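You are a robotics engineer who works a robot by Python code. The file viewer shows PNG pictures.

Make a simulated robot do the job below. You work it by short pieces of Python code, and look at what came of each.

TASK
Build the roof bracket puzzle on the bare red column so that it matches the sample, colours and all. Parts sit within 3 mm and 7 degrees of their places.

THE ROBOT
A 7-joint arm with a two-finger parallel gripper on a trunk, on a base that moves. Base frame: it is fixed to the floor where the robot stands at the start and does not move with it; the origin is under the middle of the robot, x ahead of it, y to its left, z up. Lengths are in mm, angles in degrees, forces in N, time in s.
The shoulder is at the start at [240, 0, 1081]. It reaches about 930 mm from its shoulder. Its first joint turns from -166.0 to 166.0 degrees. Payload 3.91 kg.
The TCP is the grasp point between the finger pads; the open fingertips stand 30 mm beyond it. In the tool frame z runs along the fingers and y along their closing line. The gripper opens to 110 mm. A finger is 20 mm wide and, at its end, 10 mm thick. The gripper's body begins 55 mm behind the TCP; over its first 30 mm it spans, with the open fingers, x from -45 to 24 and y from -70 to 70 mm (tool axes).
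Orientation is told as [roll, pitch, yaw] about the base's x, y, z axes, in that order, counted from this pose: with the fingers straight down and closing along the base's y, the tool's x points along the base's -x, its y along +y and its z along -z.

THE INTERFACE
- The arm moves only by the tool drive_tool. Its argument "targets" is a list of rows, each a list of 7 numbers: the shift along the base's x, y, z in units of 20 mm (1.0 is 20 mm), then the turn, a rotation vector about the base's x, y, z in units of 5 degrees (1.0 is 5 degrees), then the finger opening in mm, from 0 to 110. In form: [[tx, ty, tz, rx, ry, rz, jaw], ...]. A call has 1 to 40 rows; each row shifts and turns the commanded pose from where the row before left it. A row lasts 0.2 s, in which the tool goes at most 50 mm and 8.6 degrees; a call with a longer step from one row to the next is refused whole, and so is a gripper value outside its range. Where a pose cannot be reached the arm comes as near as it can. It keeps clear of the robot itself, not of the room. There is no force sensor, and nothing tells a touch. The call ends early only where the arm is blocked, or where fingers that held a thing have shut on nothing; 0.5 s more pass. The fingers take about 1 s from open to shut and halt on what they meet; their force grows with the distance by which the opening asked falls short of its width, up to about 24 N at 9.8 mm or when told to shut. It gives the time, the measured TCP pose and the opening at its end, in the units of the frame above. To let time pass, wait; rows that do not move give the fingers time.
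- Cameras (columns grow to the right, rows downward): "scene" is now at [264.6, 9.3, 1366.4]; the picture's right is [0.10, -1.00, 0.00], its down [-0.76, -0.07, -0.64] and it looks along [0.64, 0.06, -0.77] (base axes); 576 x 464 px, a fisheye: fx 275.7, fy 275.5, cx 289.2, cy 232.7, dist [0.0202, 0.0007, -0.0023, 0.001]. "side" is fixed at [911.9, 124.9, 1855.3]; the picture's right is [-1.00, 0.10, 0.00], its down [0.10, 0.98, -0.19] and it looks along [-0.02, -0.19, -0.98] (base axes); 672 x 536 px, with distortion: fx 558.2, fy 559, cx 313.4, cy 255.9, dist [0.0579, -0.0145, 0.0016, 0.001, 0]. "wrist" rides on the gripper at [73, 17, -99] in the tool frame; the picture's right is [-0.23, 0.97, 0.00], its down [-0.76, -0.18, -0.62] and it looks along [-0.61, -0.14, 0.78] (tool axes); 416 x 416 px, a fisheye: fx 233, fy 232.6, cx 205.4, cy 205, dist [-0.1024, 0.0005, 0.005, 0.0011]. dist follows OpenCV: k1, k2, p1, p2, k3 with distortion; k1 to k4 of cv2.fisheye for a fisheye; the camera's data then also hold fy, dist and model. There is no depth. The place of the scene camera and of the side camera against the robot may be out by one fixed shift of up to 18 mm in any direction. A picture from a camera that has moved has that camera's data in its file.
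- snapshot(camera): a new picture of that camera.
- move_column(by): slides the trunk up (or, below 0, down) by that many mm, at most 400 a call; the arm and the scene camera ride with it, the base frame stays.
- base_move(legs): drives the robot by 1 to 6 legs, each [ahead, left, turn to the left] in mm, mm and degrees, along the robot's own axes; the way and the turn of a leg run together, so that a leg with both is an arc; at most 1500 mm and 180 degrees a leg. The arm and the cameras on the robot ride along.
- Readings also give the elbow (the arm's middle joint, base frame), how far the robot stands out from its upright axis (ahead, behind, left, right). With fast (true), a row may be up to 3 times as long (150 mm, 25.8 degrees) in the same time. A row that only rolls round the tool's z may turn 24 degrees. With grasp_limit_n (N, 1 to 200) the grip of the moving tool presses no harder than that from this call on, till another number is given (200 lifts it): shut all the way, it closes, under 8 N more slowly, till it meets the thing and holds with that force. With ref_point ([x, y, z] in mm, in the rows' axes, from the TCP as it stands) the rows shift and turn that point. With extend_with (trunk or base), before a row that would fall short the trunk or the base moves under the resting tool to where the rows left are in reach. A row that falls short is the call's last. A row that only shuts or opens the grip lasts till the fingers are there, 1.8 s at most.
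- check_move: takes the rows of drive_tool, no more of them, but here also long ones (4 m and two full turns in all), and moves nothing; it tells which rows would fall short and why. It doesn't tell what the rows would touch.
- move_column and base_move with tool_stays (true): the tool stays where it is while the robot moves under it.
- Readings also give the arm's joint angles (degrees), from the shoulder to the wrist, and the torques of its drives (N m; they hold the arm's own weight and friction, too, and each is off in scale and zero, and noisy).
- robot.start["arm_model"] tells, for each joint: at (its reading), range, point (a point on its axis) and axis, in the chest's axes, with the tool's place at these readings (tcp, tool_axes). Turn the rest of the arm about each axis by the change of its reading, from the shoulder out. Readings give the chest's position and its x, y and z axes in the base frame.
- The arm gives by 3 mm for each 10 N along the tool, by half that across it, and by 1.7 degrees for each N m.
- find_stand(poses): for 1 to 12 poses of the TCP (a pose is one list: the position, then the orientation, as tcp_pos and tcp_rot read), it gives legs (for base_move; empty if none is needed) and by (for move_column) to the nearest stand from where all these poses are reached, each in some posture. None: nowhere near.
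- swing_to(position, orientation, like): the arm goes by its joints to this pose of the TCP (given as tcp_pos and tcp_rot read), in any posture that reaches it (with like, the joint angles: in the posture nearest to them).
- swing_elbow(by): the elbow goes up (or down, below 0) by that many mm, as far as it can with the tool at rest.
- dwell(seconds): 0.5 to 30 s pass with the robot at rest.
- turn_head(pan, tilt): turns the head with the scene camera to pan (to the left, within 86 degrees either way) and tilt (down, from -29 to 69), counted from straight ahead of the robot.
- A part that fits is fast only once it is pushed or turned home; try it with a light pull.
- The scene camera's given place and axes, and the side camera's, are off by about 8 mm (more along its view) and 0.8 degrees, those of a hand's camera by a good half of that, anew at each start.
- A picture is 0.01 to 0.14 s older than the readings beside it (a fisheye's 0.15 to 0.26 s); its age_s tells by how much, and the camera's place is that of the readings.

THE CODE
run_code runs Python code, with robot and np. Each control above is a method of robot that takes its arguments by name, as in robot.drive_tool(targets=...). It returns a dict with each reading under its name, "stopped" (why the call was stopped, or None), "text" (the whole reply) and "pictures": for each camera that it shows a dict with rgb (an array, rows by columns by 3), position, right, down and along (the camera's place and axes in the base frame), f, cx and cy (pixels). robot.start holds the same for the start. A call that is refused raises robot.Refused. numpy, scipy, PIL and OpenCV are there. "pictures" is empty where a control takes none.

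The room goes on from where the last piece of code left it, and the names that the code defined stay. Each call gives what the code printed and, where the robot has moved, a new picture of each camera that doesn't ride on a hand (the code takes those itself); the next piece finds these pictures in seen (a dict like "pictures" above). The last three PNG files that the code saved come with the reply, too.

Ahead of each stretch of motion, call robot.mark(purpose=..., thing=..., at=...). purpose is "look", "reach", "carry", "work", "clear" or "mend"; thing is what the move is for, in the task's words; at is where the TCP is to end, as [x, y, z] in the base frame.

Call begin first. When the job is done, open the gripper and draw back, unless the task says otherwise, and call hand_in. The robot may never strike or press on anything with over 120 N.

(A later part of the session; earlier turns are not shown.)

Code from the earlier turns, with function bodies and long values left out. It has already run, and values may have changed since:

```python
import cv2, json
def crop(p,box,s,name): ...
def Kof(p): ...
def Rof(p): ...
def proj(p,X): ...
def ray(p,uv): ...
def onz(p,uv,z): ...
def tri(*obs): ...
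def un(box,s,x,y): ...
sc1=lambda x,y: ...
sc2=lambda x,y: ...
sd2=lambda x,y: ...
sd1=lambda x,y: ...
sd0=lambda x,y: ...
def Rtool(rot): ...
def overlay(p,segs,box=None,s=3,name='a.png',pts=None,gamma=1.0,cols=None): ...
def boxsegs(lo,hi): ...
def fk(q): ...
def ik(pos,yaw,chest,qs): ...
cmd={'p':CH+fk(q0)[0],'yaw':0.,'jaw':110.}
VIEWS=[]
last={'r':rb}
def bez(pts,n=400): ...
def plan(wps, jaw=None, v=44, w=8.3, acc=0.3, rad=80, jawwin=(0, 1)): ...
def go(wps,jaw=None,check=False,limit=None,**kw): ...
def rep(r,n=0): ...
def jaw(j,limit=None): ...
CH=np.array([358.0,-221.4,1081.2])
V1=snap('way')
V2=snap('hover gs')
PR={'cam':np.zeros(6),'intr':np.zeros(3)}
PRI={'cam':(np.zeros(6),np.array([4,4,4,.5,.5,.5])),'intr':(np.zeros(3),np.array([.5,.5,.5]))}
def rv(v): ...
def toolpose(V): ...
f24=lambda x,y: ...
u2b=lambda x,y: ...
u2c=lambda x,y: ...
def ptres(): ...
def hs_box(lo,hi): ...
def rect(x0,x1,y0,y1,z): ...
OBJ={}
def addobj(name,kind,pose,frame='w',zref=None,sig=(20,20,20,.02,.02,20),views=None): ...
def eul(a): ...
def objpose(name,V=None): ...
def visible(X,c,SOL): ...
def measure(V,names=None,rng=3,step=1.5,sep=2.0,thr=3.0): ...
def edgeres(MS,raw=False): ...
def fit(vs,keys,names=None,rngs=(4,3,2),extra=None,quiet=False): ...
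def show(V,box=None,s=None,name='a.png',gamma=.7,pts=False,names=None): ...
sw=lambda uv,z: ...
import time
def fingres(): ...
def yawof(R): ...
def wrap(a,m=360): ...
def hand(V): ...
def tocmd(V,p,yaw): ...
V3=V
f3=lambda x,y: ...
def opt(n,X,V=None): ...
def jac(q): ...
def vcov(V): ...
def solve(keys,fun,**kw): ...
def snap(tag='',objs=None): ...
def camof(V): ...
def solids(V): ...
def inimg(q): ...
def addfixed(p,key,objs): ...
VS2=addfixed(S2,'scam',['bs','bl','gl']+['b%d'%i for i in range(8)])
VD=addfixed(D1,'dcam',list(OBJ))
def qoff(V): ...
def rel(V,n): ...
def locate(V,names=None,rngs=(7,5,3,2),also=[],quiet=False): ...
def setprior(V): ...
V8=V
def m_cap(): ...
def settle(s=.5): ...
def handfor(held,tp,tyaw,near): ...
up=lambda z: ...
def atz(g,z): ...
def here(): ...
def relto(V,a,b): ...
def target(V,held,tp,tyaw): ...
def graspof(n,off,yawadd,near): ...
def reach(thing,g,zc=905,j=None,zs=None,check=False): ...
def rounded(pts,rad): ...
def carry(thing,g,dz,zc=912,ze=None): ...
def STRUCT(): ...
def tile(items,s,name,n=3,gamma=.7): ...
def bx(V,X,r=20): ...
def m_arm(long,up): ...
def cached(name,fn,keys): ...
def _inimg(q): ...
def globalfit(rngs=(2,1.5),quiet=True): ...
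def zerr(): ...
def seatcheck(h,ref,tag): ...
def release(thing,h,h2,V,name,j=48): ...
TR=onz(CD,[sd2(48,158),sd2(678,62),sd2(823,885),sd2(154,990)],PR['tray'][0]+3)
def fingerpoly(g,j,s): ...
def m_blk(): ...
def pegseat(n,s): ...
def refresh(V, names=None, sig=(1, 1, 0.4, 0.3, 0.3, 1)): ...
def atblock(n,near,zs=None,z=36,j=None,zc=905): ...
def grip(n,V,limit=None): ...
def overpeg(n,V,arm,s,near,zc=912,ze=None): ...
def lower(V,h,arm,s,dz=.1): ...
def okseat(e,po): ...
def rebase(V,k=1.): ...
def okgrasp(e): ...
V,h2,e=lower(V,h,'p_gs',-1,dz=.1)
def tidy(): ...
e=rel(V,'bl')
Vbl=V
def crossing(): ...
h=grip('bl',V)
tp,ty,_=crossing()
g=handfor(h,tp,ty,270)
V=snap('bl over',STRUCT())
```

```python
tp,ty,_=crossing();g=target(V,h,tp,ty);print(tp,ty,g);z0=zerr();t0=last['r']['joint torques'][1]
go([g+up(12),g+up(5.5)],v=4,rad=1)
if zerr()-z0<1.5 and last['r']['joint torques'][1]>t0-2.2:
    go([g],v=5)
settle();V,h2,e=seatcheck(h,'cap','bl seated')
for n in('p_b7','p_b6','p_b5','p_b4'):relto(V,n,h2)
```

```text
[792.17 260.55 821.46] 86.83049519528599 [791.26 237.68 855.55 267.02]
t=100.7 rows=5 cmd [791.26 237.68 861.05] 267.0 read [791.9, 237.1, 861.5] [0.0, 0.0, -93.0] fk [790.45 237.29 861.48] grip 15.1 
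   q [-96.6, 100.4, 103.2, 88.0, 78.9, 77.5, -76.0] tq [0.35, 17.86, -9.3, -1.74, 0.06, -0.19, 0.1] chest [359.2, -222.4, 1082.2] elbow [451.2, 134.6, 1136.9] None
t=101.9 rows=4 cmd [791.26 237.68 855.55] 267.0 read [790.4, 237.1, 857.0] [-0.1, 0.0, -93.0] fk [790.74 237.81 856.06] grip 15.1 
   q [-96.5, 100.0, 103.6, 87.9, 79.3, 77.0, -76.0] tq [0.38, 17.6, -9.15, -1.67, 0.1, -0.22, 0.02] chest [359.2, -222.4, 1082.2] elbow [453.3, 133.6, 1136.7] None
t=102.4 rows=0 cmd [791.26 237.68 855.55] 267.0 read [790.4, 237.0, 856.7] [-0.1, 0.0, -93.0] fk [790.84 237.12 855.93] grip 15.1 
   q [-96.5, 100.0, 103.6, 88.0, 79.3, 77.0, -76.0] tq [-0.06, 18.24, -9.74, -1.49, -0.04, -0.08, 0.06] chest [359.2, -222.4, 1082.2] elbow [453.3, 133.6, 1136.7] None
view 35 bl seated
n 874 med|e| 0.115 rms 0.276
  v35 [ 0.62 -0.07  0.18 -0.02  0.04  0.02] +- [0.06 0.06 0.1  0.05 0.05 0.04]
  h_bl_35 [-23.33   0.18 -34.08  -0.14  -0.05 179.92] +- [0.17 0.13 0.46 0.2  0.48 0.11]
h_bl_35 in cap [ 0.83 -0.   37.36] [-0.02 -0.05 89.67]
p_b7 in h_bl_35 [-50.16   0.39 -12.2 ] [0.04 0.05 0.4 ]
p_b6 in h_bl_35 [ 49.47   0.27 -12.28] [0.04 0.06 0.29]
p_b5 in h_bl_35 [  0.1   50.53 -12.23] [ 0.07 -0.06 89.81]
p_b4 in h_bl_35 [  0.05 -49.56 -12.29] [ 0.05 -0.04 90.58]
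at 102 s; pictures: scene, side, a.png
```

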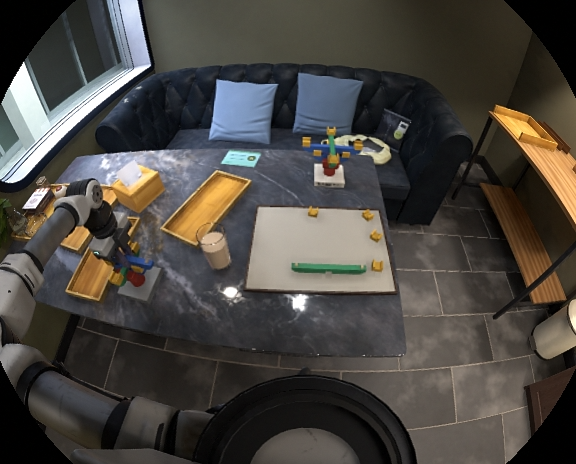

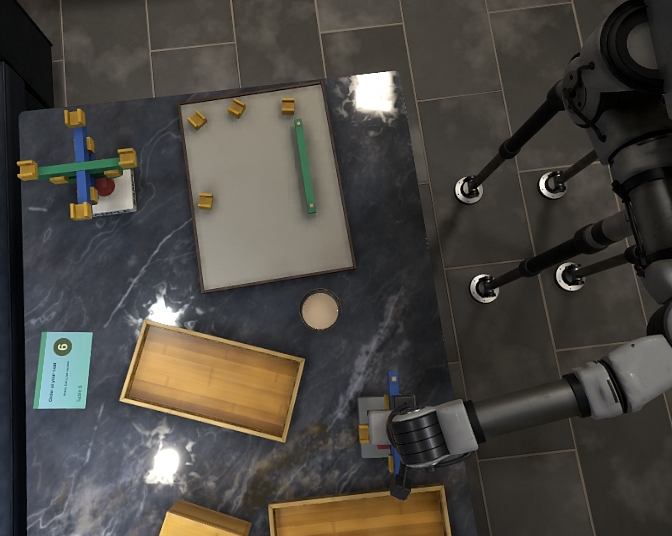

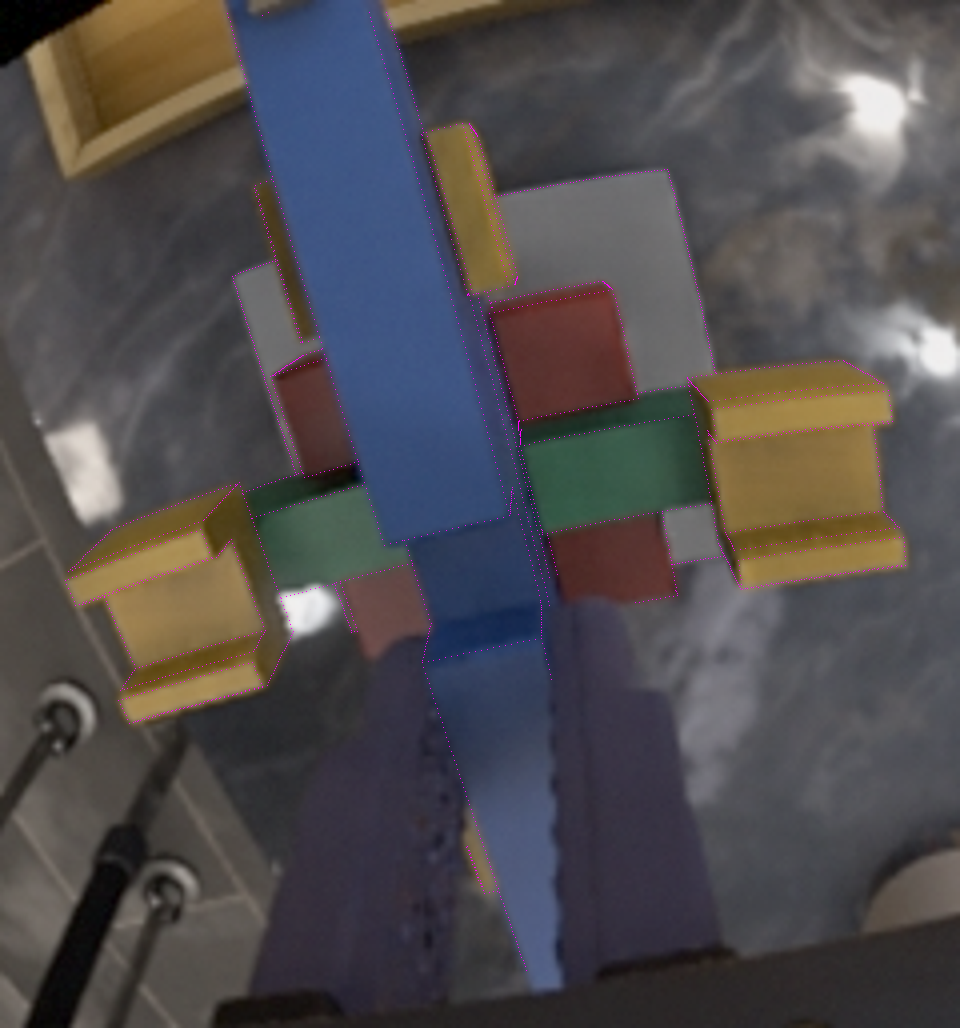

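```python
V=release("long blue arm",h,h2,V,'p_bl',j=34)
for n in('p_b7','p_b6','p_b5','p_b4'):relto(V,n,'p_bl')
g=graspof('gl',(22,0,35),0,270);print(g)
print(ik(g[:3],g[3],CH,np.array(VIEWS[12]['r']['joint angles'])+[0,0,0,0,0,0,-90]))
reach('',g,zc=905,zs=925,check=True)
```

```text
t=103.2 rows=1 cmd [791.26 237.68 855.55] 267.0 read [790.4, 237.0, 856.7] [-0.1, 0.0, -93.0] fk [790.74 237.81 856.06] grip 34.1 
   q [-96.5, 100.0, 103.6, 87.9, 79.3, 77.0, -76.0] tq [0.12, 18.09, -9.04, -1.7, 0.0, -0.06, 0.06] chest [359.2, -222.4, 1082.2] elbow [453.3, 133.6, 1136.7] None
view 36 p_bl released
n 945 med|e| 0.128 rms 0.298
  v36 [ 0.7  -0.54  0.14 -0.03  0.03 -0.01] +- [0.06 0.06 0.1  0.05 0.05 0.03]
  p_bl [792.51 260.62 821.9    0.15  -0.18  86.92] +- [0.09 0.16 0.31 0.18 0.3  0.07]
p_bl in cap [ 0.85  0.17 37.41] [ 0.18 -0.18 89.69]
p_b7 in p_bl [-50.36   0.38 -12.14] [-0.15  0.18  0.38]
p_b6 in p_bl [ 49.27   0.23 -12.45] [-0.15  0.19  0.28]
p_b5 in p_bl [ -0.09  50.5  -12.45] [ 0.2   0.13 89.8 ]
p_b4 in p_bl [ -0.16 -49.58 -12.17] [ 0.19  0.15 90.57]
[ 899.62 -252.01  743.05  272.96]
(array([ -46.88,   97.63,  116.23,  111.74,   92.49,   62.87, -156.63]), np.float64(0.0008377737738040418))
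19 every row is in reach
at 103 s; pictures: scene, side, b.png
```

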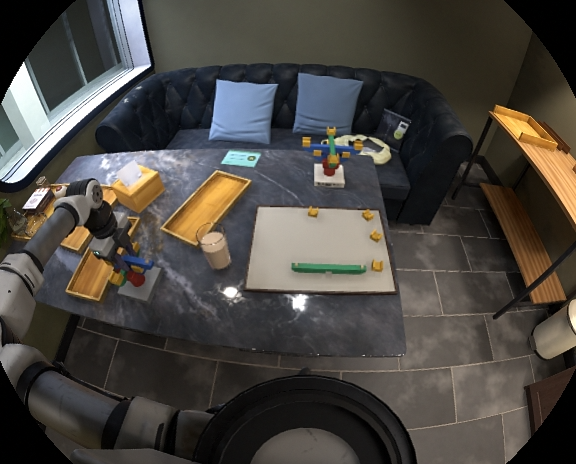

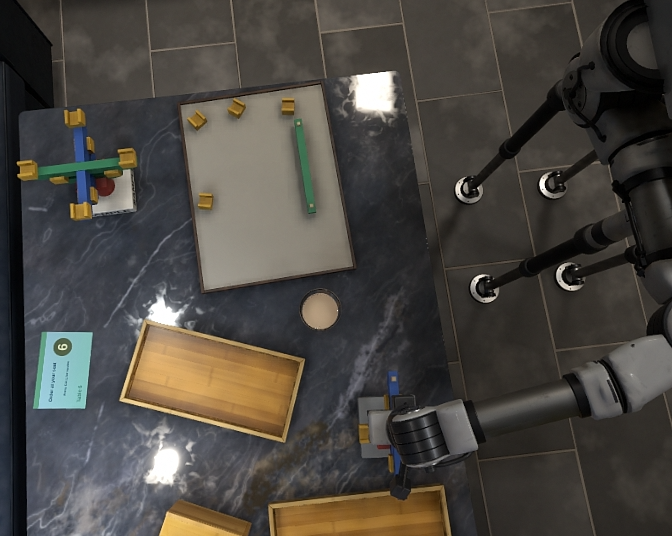

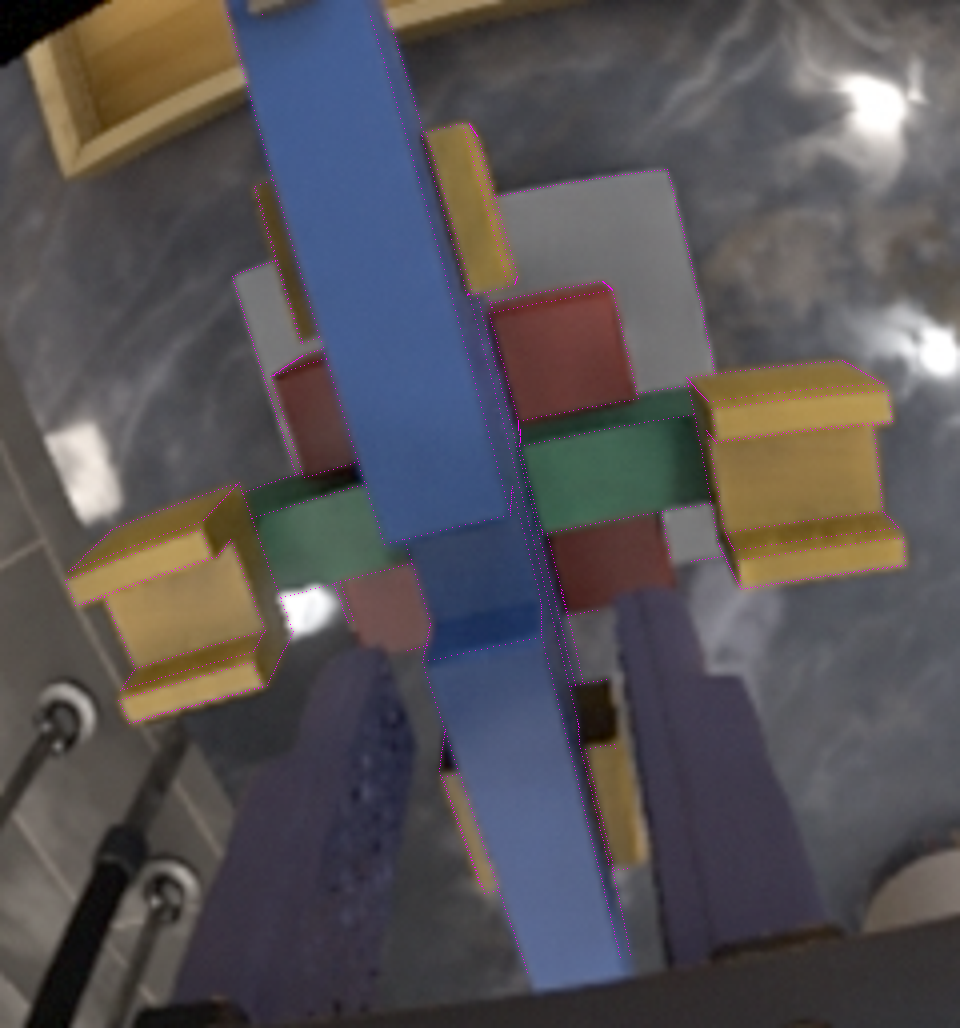

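```python
PR['p_bl'][3:5]=0
g=graspof('gl',(22.5,0,35),0,270)
reach("long green arm",g,zc=905,zs=930,j=40)
V=snap('at gl');fit([V['i']],['v%d'%V['i'],'gl']);e=rel(V,'gl');show(V,name='a.png',box=(0,0,416,280),s=3)
```

```text
t=107.4 rows=19 cmd [ 899.6  -251.51  743.05] 273.0 read [899.6, -251.2, 742.7] [-0.2, 0.0, -87.2] fk [ 899.31 -251.81  743.13] grip 40.2 
   q [-48.3, 94.6, 113.8, 111.7, 94.5, 66.3, -156.1] tq [0.49, 15.58, -8.41, 0.43, 0.02, -0.12, 0.04] chest [359.2, -222.4, 1082.1] elbow [725.2, 28.3, 1092.8] None
t=107.9 rows=0 cmd [ 899.6  -251.51  743.05] 273.0 read [899.5, -251.0, 743.0] [-0.2, 0.0, -87.2] fk [ 898.67 -252.25  743.15] grip 40.2 
   q [-48.3, 94.6, 113.8, 111.8, 94.5, 66.3, -156.2] tq [0.16, 15.42, -8.65, 0.11, -0.03, -0.02, 0.05] chest [359.2, -222.4, 1082.0] elbow [721.7, 26.6, 1095.8] None
view 37 at gl
n 330 med|e| 0.118 rms 0.274
  v37 [ 0.    0.    0.18  0.   -0.    0.  ] +- [0.4  0.4  0.26 0.07 0.07 0.07]
  gl [ 900.22 -274.43   -0.      0.      0.     92.92] +- [0.41 0.41 0.02 0.02 0.02 0.08]
rel gl [ 22.39   0.55 -35.18] [  -0.19    0.   -179.86]
at 108 s; pictures: scene, side, a.png
```

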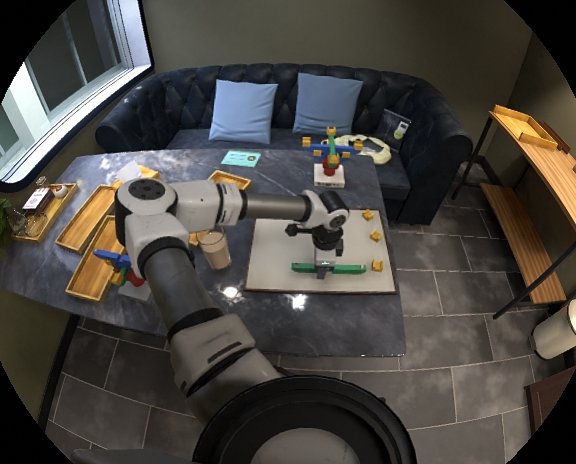

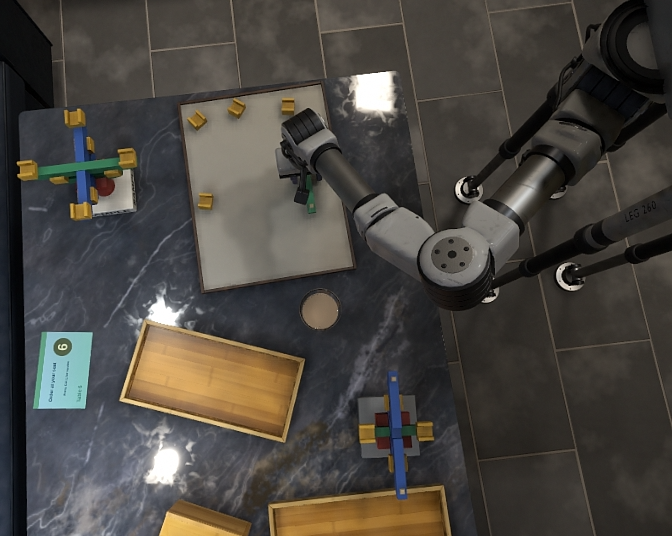

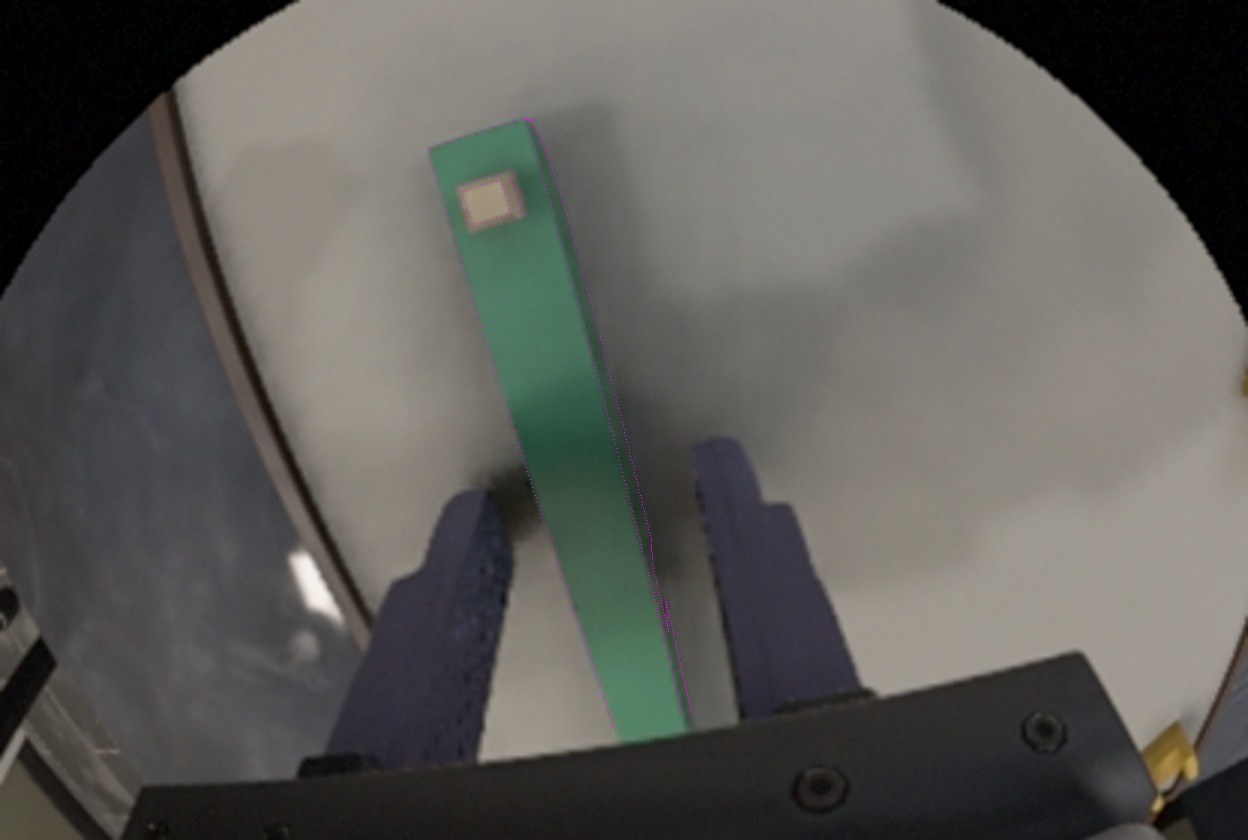

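```python
Vgl=V;rebase(V,.5)
h=grip('gl',V);assert 13<last['r']['grip_width']<17
def gltarget():
    c,_,ty=crossing();p,R=objpose('p_bl');d=R.T@(c-p);return p+R@[d[0]*.4,0,0],ty
tp,ty=gltarget();g=handfor(h,tp,ty,180);print(tp,ty,g)
carry("long green arm",g,28,zc=912,ze=940)
V=snap('gl over',STRUCT());fit([V['i']],['v%d'%V['i'],h]);relto(V,h,'p_bl')
for n in('p_b5','p_b4'):relto(V,h,n)
show(V,name='a.png')
```

```text
rebase [-0.45 -0.29  0.09]
rel gl [ 22.39   0.55 -35.18] [  -0.19    0.   -179.86]
t=108.9 rows=1 cmd [ 899.15 -251.8   743.14] 273.0 read [899.4, -251.0, 743.1] [-0.2, 0.0, -87.2] fk [ 898.67 -252.25  743.15] grip 15.2 
   q [-48.3, 94.6, 113.8, 111.8, 94.5, 66.3, -156.2] tq [0.16, 14.78, -8.37, 0.02, 0.04, -0.06, 0.03] chest [359.2, -222.4, 1082.1] elbow [721.7, 26.6, 1095.8] None
[792.5  260.58 821.9 ] -3.124874657431785 [814.86 259.34 857.09 176.68]
t=113.1 rows=19 cmd [814.86 259.34 885.09] 176.7 read [816.2, 258.1, 885.4] [0.2, -0.2, 176.3] fk [814.88 257.98 885.64] grip 15.1 
   q [-93.0, 94.9, 94.5, 79.6, 84.2, 86.6, 17.4] tq [0.02, 18.81, -9.43, -1.02, -0.01, -0.15, 0.05] chest [357.9, -220.9, 1079.9] elbow [472.5, 139.1, 1108.4] None
t=113.6 rows=0 cmd [814.86 259.34 885.09] 176.7 read [816.2, 258.2, 885.1] [0.2, -0.2, 176.4] fk [814.7  258.6  885.71] grip 15.1 
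   q [-93.0, 94.9, 94.5, 79.5, 84.2, 86.6, 17.4] tq [-0.3, 19.1, -9.63, -0.92, -0.03, -0.02, -0.01] chest [357.9, -220.9, 1079.9] elbow [472.5, 139.1, 1108.4] None
view 38 gl over
n 747 med|e| 0.159 rms 0.4
  v38 [ 0.06 -0.03  0.21 -0.03 -0.09  0.04] +- [0.12 0.13 0.16 0.05 0.05 0.04]
  h_gl [  22.42    0.15  -35.18   -0.25    0.18 -179.82] +- [0.12 0.13 0.34 0.24 0.31 0.08]
h_gl in p_bl [-0.99 -0.05 28.55] [ -0.46   0.22 -90.25]
h_gl in p_b5 [-50.56   0.78  40.89] [ -0.44   0.2  179.94]
h_gl in p_b4 [49.51  0.38 40.86] [ -0.46   0.22 179.17]
at 114 s; pictures: scene, side, a.png
```

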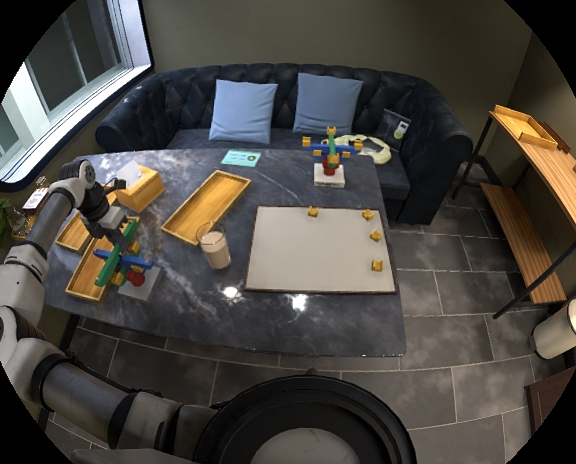

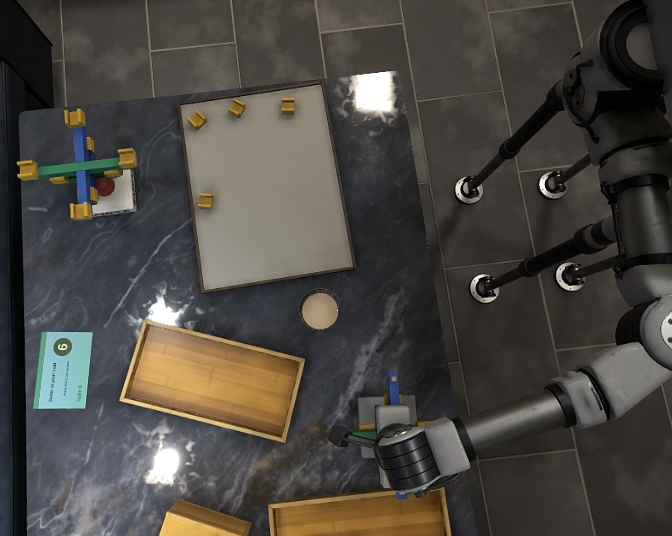

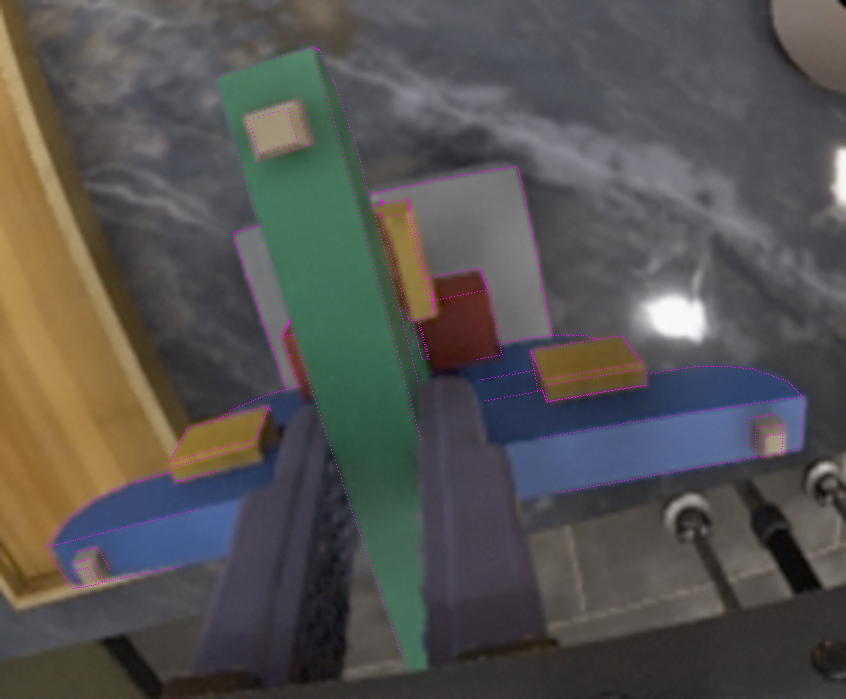

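```python
old=refresh(V,sig=(.4,.4,.2,.1,.1,.3));relto(V,h,'p_bl')
tp,ty=gltarget();g=target(V,h,tp,ty);print(tp,ty,g)
go([g+up(25.5),g+up(14.5)],v=7,rad=3);settle()
V=snap('gl near',STRUCT());fit([V['i']],['v%d'%V['i']],rngs=(3,2,1.5));relto(V,h,'p_bl')
for n in('p_b5','p_b4'):relto(V,h,n)
show(V,name='a.png')
```

```text
n 777 med|e| 0.119 rms 0.295
 v [ 0.35 -0.2  -0.02 -0.01 -0.02  0.01]
  d [ 0.    0.    0.    0.01 -0.    0.  ] p_gs in cap [ 0.6  -0.03  0.95] [ 0.    0.02 -0.06]
  d [-0.18  0.03  0.02 -0.01  0.01 -0.15] p_bs in cap [ 0.63 -0.71  0.98] [ 0.02  0.01 89.47]
  d [ 0.19 -0.12 -0.01 -0.01 -0.   -0.02] p_b7 in cap [  0.35 -50.26  25.1 ] [ 0.01 -0.   90.05]
  d [ 0.09 -0.   -0.   -0.   -0.    0.01] p_b4 in cap [50.49 -0.23 25.08] [  -0.     -0.02 -179.73]
  d [ 0.07 -0.25 -0.02 -0.01 -0.01 -0.12] p_b6 in cap [ 0.94 49.23 25.1 ] [ 0.01  0.   89.84]
  d [ 0.    0.    0.   -0.02  0.02  0.  ] p_b5 in cap [-49.69   0.39  25.11] [ -0.    -0.02 179.49]
  d [ 0.31 -1.07 -0.18  0.03  0.12 -0.04] p_bl in cap [ 1.21 -0.89 37.23] [ 0.05  0.12 89.64]
h_gl in p_bl [-0.12  0.08 28.53] [ -0.33   0.26 -90.25]
[792.84 259.93 821.72] -3.124301002696425 [814.95 259.88 856.55 176.92]
t=114.8 rows=5 cmd [814.95 259.88 871.05] 176.9 read [815.9, 260.1, 871.4] [0.1, -0.2, 176.4] fk [815.01 258.95 872.4 ] grip 15.1 
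   q [-92.9, 93.9, 95.3, 79.4, 85.0, 85.6, 17.5] tq [0.23, 18.58, -9.37, -0.57, -0.01, -0.16, 0.02] chest [357.9, -220.9, 1079.9] elbow [475.3, 137.4, 1100.2] None
t=115.3 rows=0 cmd [814.95 259.88 871.05] 176.9 read [815.9, 260.0, 871.4] [0.2, -0.2, 176.4] fk [815.01 258.95 872.4 ] grip 15.1 
   q [-92.9, 93.9, 95.3, 79.4, 85.0, 85.6, 17.5] tq [0.17, 19.09, -9.39, -0.85, -0.09, -0.09, 0.03] chest [357.9, -220.9, 1079.9] elbow [475.3, 137.4, 1100.2] None
view 39 gl near
n 853 med|e| 0.134 rms 0.28
  v39 [ 0.16  0.08 -0.21  0.02 -0.03  0.03] +- [0.09 0.11 0.1  0.05 0.05 0.04]
h_gl in p_bl [ 0.84  0.24 14.86] [ -0.3    0.23 -90.27]
h_gl in p_b5 [-50.67  -0.04  27.  ] [ -0.42   0.26 179.89]
h_gl in p_b4 [49.5  -0.44 26.99] [ -0.42   0.26 179.11]
at 115 s; pictures: scene, side, a.png
```

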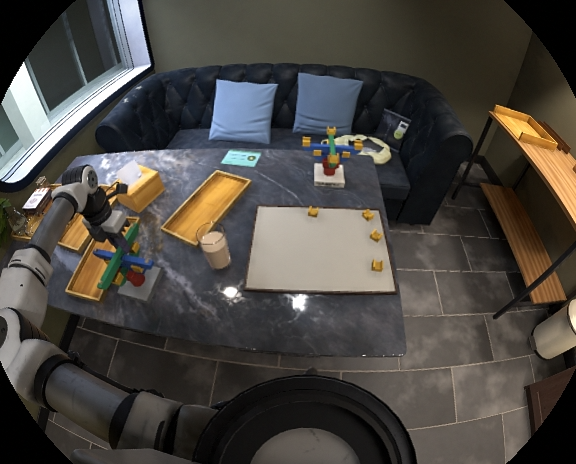

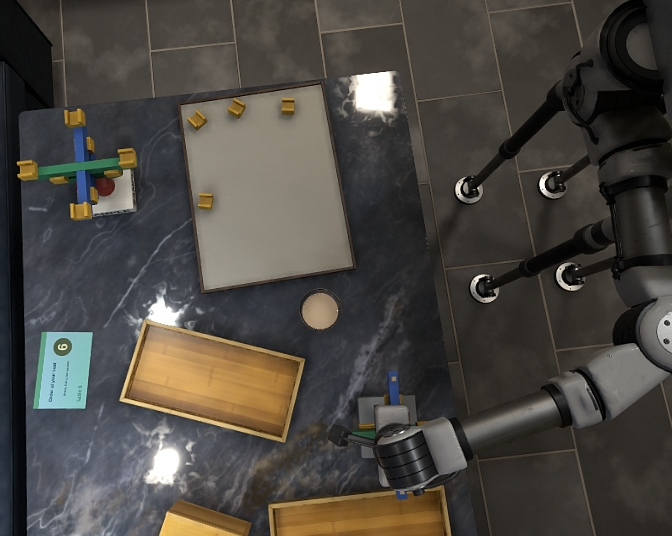

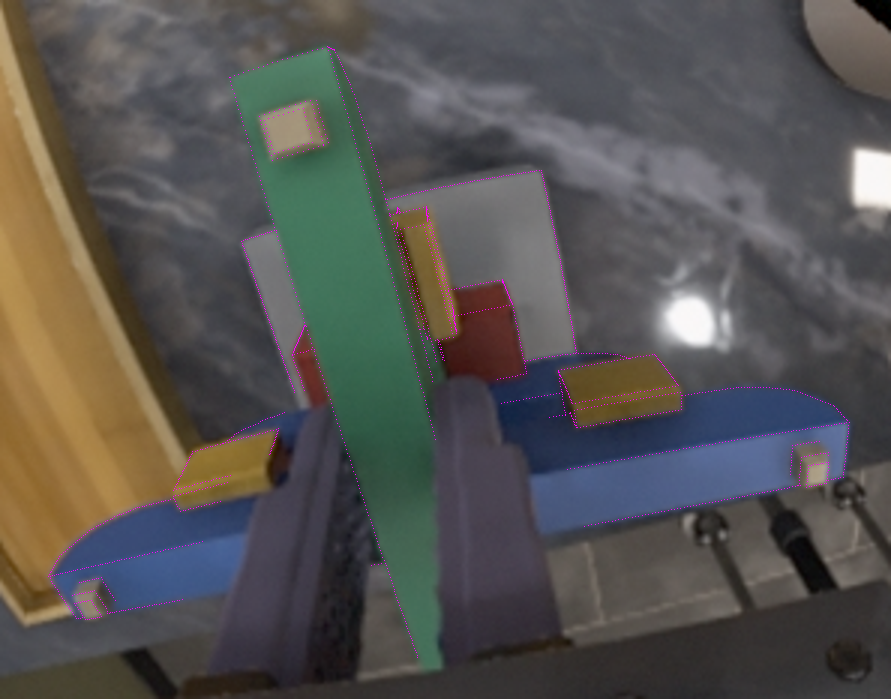

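```python
KD={'gs':['arm','peg','end'],'bs':['arm','peg','end'],'gl':['arm','peg','end'],'bl':['arm','peg','end'],'b':['blk'],'cap':['capd']}
def prior(k): return (PR[k]-PRI[k][0])/PRI[k][1] if PRI[k][1].ndim==1 else PRI[k][1]@(PR[k]-PRI[k][0])
def fastfit(vs,keys,rngs=(2,1.5),iters=3):
    off=dict(zip(keys,np.r_[0,np.cumsum([len(PR[k]) for k in keys])]));N=sum(len(PR[k]) for k in keys)
    for rg in rngs:
        MS={i:measure(VIEWS[i],None,rg) for i in vs}
        for it in range(iters):
            A=np.eye(N)*1e-9;b=np.zeros(N)
            def add(fun,ks,wf=None):
                ks=[k for k in ks if k in off]
                if not ks:return
                r=fun();J=[];idx=[]
                for k in ks:
                    for j in range(len(PR[k])):
                        x=PR[k][j];PR[k][j]=x+1e-5;J.append((fun()-r)/1e-5);PR[k][j]=x;idx.append(off[k]+j)
                J=np.array(J);w=np.ones(len(r)) if wf is None else wf(r)
                A[np.ix_(idx,idx)]+=(J*w)@J.T;b[idx]+=(J*w)@r
            for i,M in MS.items():
                V=VIEWS[i];ck=[V['fixed']] if 'fixed' in V else ['cam','intr','v%d'%i]
                for n,m in M.items():
                    o=OBJ[n];add(lambda:edgeres({i:{n:m}},True),ck+[n]+KD[o['kind']]+([o['zref']] if o['zref'] else []),lambda r:(m[:,6]/.6)**2/(1+(r/.5)**2))
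            add(lambda:fingres()/.5,['cam','intr','fing'])
            for k in keys:
                if k in PRI:add(lambda:prior(k),[k])
            d=-np.linalg.solve(A,b)
            for k in keys:PR[k]=PR[k]+d[off[k]:off[k]+len(PR[k])]
    sd=np.sqrt(np.diag(np.linalg.inv(A)));e=edgeres(MS,True);print('n',len(e),np.median(np.abs(e)).round(3),e.std().round(3))
    for i in vs:VIEWS[i]['M']=MS[i]
    return {k:sd[off[k]:off[k]+len(PR[k])] for k in keys}
import copy
BACK=(copy.deepcopy(PR),copy.deepcopy(PRI))
for n,x in(('p_gs',[792.24,260.55,785.27,0,0,-2.76]),('p_bs',[791.95,260.38,785.46,0,0,87.16])):
    early={i for i in OBJ[n]['views'] if i<=18};addobj('e_'+n,OBJ[n]['kind'],x,sig=(3,3,3,.05,.05,3),views=early);OBJ[n]['views']-=early
for n in STRUCT():
    if n[:2]=='p_':PRI[n]=(PR[n].copy()*[1,1,1,0,0,1],np.array([3,3,3,.05,.05,3]))
t=time.time();G=['cam','intr','scam','dcam','fing','arm','peg','end','blk','tray','capd']
vk=[k for k in PR if k[0]=='v' and k[1:].isdigit()]
for k in vk:
    if int(k[1:])>7:PRI[k]=(np.zeros(6),np.array([.6,.6,.7,.08,.08,.08]))
sd=fastfit(range(len(VIEWS)),G+vk+list(OBJ));print(time.time()-t)
for k in G+STRUCT()+['e_p_gs','e_p_bs','v38','v39']:print(k,PR[k],sd[k])
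V=VIEWS[39]
for n in STRUCT():relto(V,n,'cap')
relto(V,h,'p_bl')
for n in('p_b5','p_b4'):relto(V,h,n)
```

```text
n 27954 0.123 0.256
23.02767300605774
cam [-5.31  2.23  3.21  0.06 -0.32  0.18] [0.14 0.1  0.23 0.06 0.05 0.04]
intr [ 0.46  0.4   0.72  0.19 -0.    0.  ] [0.2  0.13 0.24 0.1  0.   0.  ]
scam [ 9.62  3.37 -4.54  0.    0.46  0.37] [1.32 1.54 1.67 0.1  0.14 0.06]
dcam [  9.28   6.15 -16.53   0.08  -0.04   0.01] [2.44 1.96 0.76 0.1  0.13 0.03]
fing [ 9.57  0.99 29.91] [0.15 0.16 0.24]
arm [ 16.    23.33 125.81 206.3   17.41  11.69] [0.02 0.05 0.12 0.23 0.06 0.1 ]
peg [49.98 90.08  8.05  5.08  5.88  7.26] [0.05 0.11 0.04 0.08 0.04 0.06]
end [14.59  7.17  5.19 14.99  1.45 20.91] [0.28 0.33 0.33 0.48 0.27 1.12]
blk [26.14 29.86 20.47 16.85 11.36 18.66 28.25  1.85] [0.03 0.05 0.05 0.05 0.05 0.05 0.06 0.09]
tray [707.86] [0.3]
capd [ 59.69  17.96  11.32  10.72 109.29  60.2 ] [0.06 0.07 0.19 0.47 0.12 0.24]
cap [791.3  260.64 784.67   0.07  -0.02  -2.76] [0.13 0.13 0.31 0.02 0.02 0.05]
p_gs [791.82 260.34 784.84   0.04  -0.01  -2.85] [0.14 0.13 0.24 0.05 0.05 0.06]
p_bs [791.49 260.1  784.84   0.05  -0.    87.16] [0.13 0.16 0.24 0.05 0.05 0.06]
p_b7 [788.83 210.36 808.88  -0.01   0.05  87.17] [0.14 0.13 0.24 0.05 0.05 0.12]
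p_b4 [841.73 257.57 809.03  -0.01   0.03 177.32] [0.14 0.14 0.24 0.05 0.05 0.11]
p_b6 [794.28 309.92 808.78  -0.01  -0.01  87.07] [0.16 0.16 0.27 0.05 0.05 0.18]
p_b5 [741.48 263.03 808.97   0.    -0.01 176.79] [0.16 0.15 0.27 0.05 0.05 0.18]
p_bl [792.12 259.69 821.06   0.01   0.06  86.93] [0.15 0.15 0.26 0.05 0.04 0.06]
h_gl [  22.67    0.14  -35.33   -0.33    0.26 -179.78] [0.17 0.12 0.32 0.16 0.25 0.08]
e_p_gs [791.84 260.44 785.3   -0.01  -0.    -2.81] [0.14 0.13 0.24 0.04 0.04 0.06]
e_p_bs [791.51 260.29 785.3    0.04  -0.01  87.15] [0.14 0.14 0.26 0.05 0.05 0.07]
v38 [-0.05 -0.14 -0.47  0.01  0.02  0.03] [0.18 0.18 0.22 0.05 0.06 0.05]
v39 [-0.25  0.17 -0.68  0.03  0.02  0.05] [0.17 0.17 0.21 0.05 0.06 0.05]
cap in cap [0. 0. 0.] [0. 0. 0.]
p_gs in cap [ 0.53 -0.28  0.18] [-0.03  0.01 -0.09]
p_bs in cap [ 0.21 -0.53  0.18] [ 0.07  0.07 89.92]
p_b7 in cap [ -0.04 -50.32  24.28] [ 0.01  0.13 89.93]
p_b4 in cap [50.52 -0.61 24.35] [   0.06    0.02 -179.92]
p_b6 in cap [ 0.6  49.4  24.05] [ 0.01  0.07 89.83]
p_b5 in cap [-49.87   0.01  24.32] [  0.08  -0.03 179.55]
p_bl in cap [ 0.87 -0.87 36.39] [ 0.03  0.13 89.69]
h_gl in cap [ 0.67 -0.01 51.31] [-0.56  0.4  -0.58]
h_gl in p_bl [ 0.82  0.21 14.92] [ -0.43   0.37 -90.27]
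h_gl in p_b5 [-50.52  -0.34  27.02] [ -0.48   0.37 179.87]
h_gl in p_b4 [49.84 -0.64 26.98] [ -0.49   0.42 179.33]
at 115 s; pictures: none, as the robot has not moved
```

```python
VS=np.array([.6,.6,.7,.08,.08,.08])
tp,ty=gltarget();g=target(V,h,tp,ty);g[3]=cmd['yaw'];print(tp,ty,g);z0=zerr();t0=last['r']['joint torques'][1]
go([g+up(13.8),g+up(8.5)],v=4,rad=1)
if zerr()-z0<1.3 and last['r']['joint torques'][1]>t0-2:
    go([g-up(.1)],v=5)
settle();V,h2,e=seatcheck(h,'p_bl','gl seated');relto(V,h2,'cap')
```

```text
[792.13 259.92 821.06] -3.1167094017873813 [815.13 259.35 856.14 176.92]
t=116.8 rows=5 cmd [815.13 259.35 864.64] 176.9 read [815.3, 259.3, 863.9] [0.2, -0.2, 176.4] fk [815.22 258.39 865.05] grip 15.1 
   q [-92.8, 93.4, 95.8, 79.4, 85.4, 85.1, 17.3] tq [0.44, 18.88, -9.28, -0.65, -0.01, -0.08, 0.04] chest [357.9, -220.9, 1079.9] elbow [475.7, 138.3, 1099.3] None
t=117.9 rows=5 cmd [815.13 259.35 856.04] 176.9 read [816.2, 257.7, 856.6] [0.2, -0.2, 176.4] fk [815.5  258.41 856.94] grip 15.1 
   q [-92.7, 92.8, 96.3, 79.3, 85.9, 84.5, 17.3] tq [0.44, 18.44, -9.06, -1.02, 0.0, -0.22, -0.01] chest [357.9, -220.9, 1079.9] elbow [472.4, 136.7, 1093.3] None
t=118.5 rows=0 cmd [815.13 259.35 856.04] 176.9 read [816.2, 257.7, 856.4] [0.2, -0.2, 176.4] fk [815.5  258.41 856.94] grip 15.1 
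   q [-92.7, 92.8, 96.3, 79.3, 85.9, 84.5, 17.3] tq [0.28, 19.03, -9.18, -0.6, -0.05, -0.19, 0.04] chest [357.9, -220.9, 1079.9] elbow [472.4, 136.7, 1093.3] None
view 40 gl seated
n 873 med|e| 0.154 rms 0.332
  v40 [-0.61  0.64 -0.11 -0.06 -0.21 -0.1 ] +- [0.09 0.1  0.09 0.05 0.05 0.04]
  h_gl_40 [  22.65    0.11  -35.36   -0.14    0.24 -179.79] +- [0.17 0.15 0.56 0.22 0.38 0.09]
h_gl_40 in p_bl [ 0.41 -0.1   0.22] [ -0.33   0.16 -90.39]
h_gl_40 in cap [ 0.97 -0.45 36.62] [-0.46  0.19 -0.7 ]
at 118 s; pictures: scene, side, a.png
```

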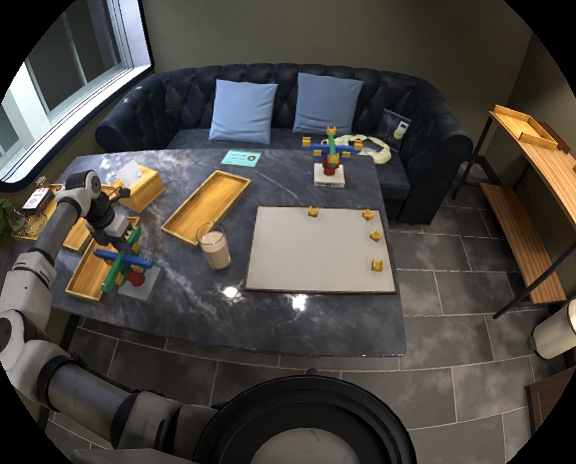

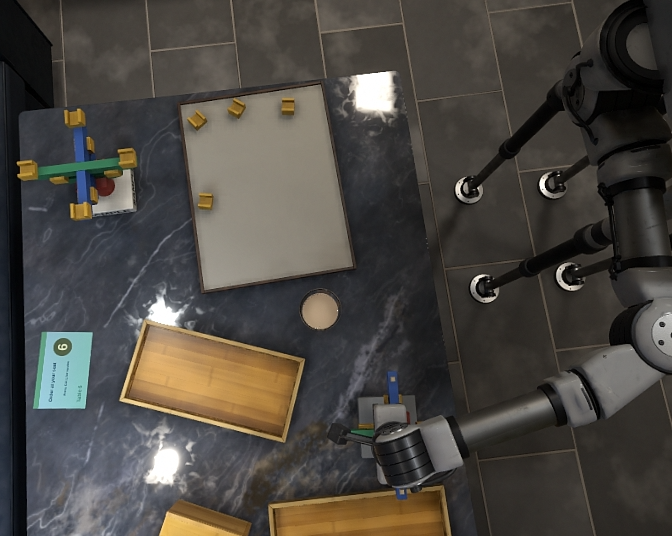

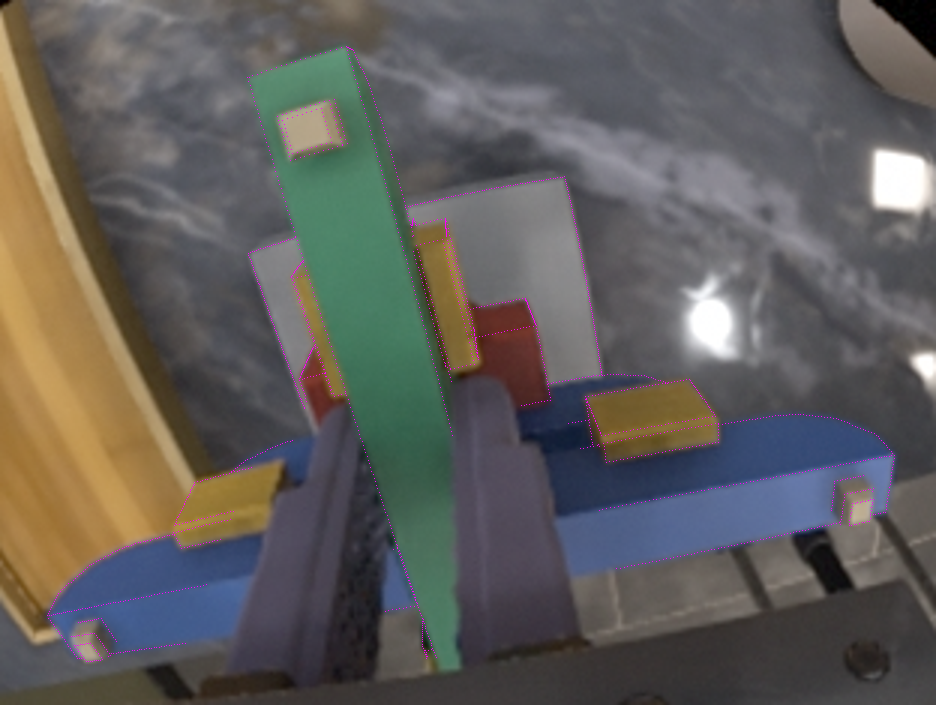

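```python
V=release("long green arm",h,h2,V,'p_gl',j=32);relto(V,'p_gl','p_bl')
CD=camof(VD);CS2=camof(VS2)
print('sample near block',tri((CD,sd0(752,405)),(CS2,un((295,120),12,460,440))))
print('near end corners',onz(CD,[sd0(820,400),sd0(822,462)],845),onz(CD,[sd0(797,348),sd0(805,440)],865))
print('other ends',onz(CD,[sd0(437,155),sd0(477,720),sd0(150,475)],865))
# hand camera body as seen from above in an earlier picture
hp,H=hand(V3)
for z in(845,865):print(z,[(H.T@(x-hp)).round() for x in onz(CD,[un((170,70),3,x-750,y) for x,y in[(857,466),(846,502),(888,512)]],z)])
for n in('b3','b0','b1'):
    g=graspof(n,(0,0,36),0,150);print(n,g,g[:3]+eul([0,0,g[3]])@[-100,20,110])
```

```text
t=119.0 rows=1 cmd [815.13 259.35 856.04] 176.9 read [816.3, 257.6, 856.3] [0.2, -0.1, 177.0] fk [815.5  258.41 856.94] grip 32.1 
   q [-92.7, 92.8, 96.3, 79.3, 85.9, 84.5, 16.8] tq [0.01, 19.18, -9.27, -0.63, -0.04, -0.09, 0.07] chest [357.9, -220.9, 1079.9] elbow [472.4, 136.7, 1093.3] None
view 41 p_gl released
n 752 med|e| 0.15 rms 0.303
  v41 [-0.43  0.63 -0.03 -0.08 -0.14 -0.15] +- [0.09 0.12 0.1  0.05 0.06 0.04]
  p_gl [792.08 259.9  821.64  -0.17   0.41  -2.99] +- [0.19 0.18 0.59 0.26 0.37 0.1 ]
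p_gl in cap [ 0.82 -0.65 36.97] [-0.24  0.43 -0.23]
p_gl in p_bl [0.21 0.05 0.58] [ -0.11   0.4  -89.92]
sample near block (array([1228.94, -272.08,  860.46]), [array([0.2, 0.5]), array([ 0.3, -0.1])])
near end corners [[1213.26 -279.17  845.  ]
 [1213.53 -258.93  845.  ]] [[1213.57 -288.25  865.  ]
 [1212.44 -258.57  865.  ]]
other ends [[1319.78 -360.84  865.  ]
 [1312.37 -179.99  865.  ]
 [1406.8  -265.66  865.  ]]
845 [array([-92.,  38., 104.]), array([-101.,   17.,  105.]), array([-76.,   7., 105.])]
865 [array([-88.,  33., 124.]), array([-97.,  12., 125.]), array([-73.,   2., 125.])]
b3 [1112.98 -220.49  743.86  170.25] [1208.15 -257.14  853.86]
b0 [1119.15 -401.35  743.87  129.38] [1167.13 -491.34  853.87]
b1 [1033.16 -420.42  743.87  144.55] [1103.02 -494.71  853.87]
at 119 s; pictures: scene, side, b.png
```

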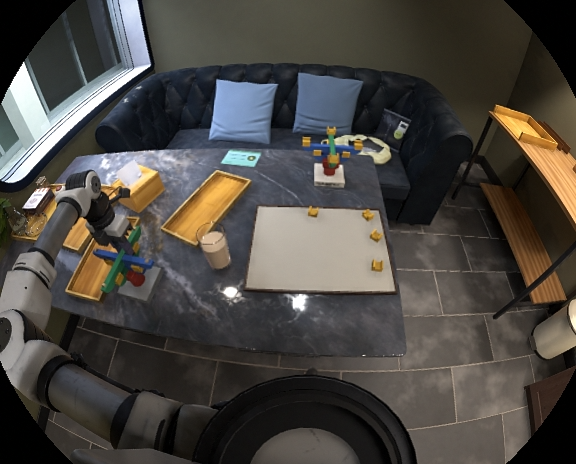

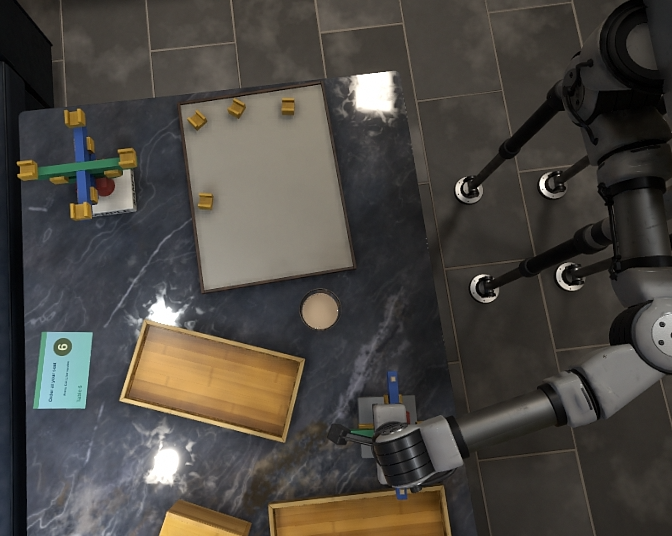

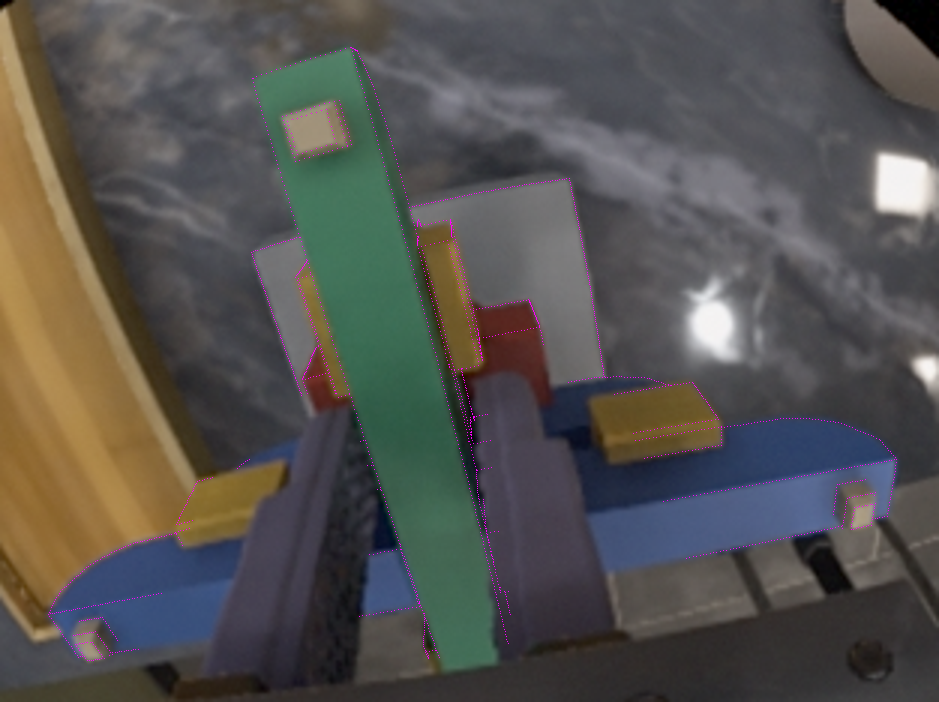

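```python
PR['p_gl'][2]=821.15;PR['p_gl'][3:5]=0
old=refresh(V,['p_gl','p_bl'],sig=(.4,.4,.1,.05,.05,.3))
X,er=tri((camof(VIEWS[25]),f3(937,549)),(camof(V1),f24(635,574)),(camof(VIEWS[0]),f24(950,294)));print('rim corner',X,er,X[2]-PR['tray'][0])
X,er=tri((camof(V8),f3(163,193)),(camof(V2),f24(194,85)));print('rim corner',X,er,X[2]-PR['tray'][0])
rim=onz(camof(Vbl),[f3(1060,110),f3(1086,330),f3(1073,520),f3(1052,640)],PR['tray'][0]);print(rim)
for n in('b0','b1','b2'):
    g=graspof(n,(0,0,37),0,150);print(n,g,min(fingerpoly(g,40,s)[:,1].min() for s in(-1,1)),min(cv2.pointPolygonTest(TR[:,:2].astype(np.float32),tuple(map(float,q)),True) for s in(-1,1) for q in fingerpoly(g,40,s)))
reach('',graspof('b1',(0,0,37),0,150),zs=935,j=40,check=True)
```

```text
n 755 med|e| 0.146 rms 0.311
 v [-0.4   0.54 -0.09 -0.02 -0.12 -0.07]
  d [ 0.19  0.04 -0.01 -0.    0.01 -0.  ] p_gl in cap [ 1.01 -0.61 36.47] [-0.08  0.03 -0.23]
  d [ 0.13 -0.01  0.06 -0.01 -0.04  0.14] p_bl in cap [ 1.   -0.87 36.45] [ 0.02  0.09 89.83]
rim corner [816.55 -52.61 713.24] [array([-0.6, -2.3]), array([-0.5, -0.9]), array([1. , 0.3])] 5.371558816158085
rim corner [1132.37  -33.7   715.21] [array([-0.4, -0.2]), array([0.3, 0.1])] 7.346441565501777
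[[1106.38 -446.43  707.86]
 [1048.78 -450.65  707.86]
 [ 994.97 -454.38  707.86]
 [ 952.34 -458.32  707.86]]
b0 [1119.15 -401.35  744.87  129.38] -428.1170303678238 1.915075796587706
b1 [1033.16 -420.42  744.87  144.55] -450.65522518732485 -0.21316161502257705
b2 [ 923.62 -413.78  744.86  172.33] -444.8420998113472 11.833317685866408
24 every row is in reach
at 119 s; pictures: scene, side
```

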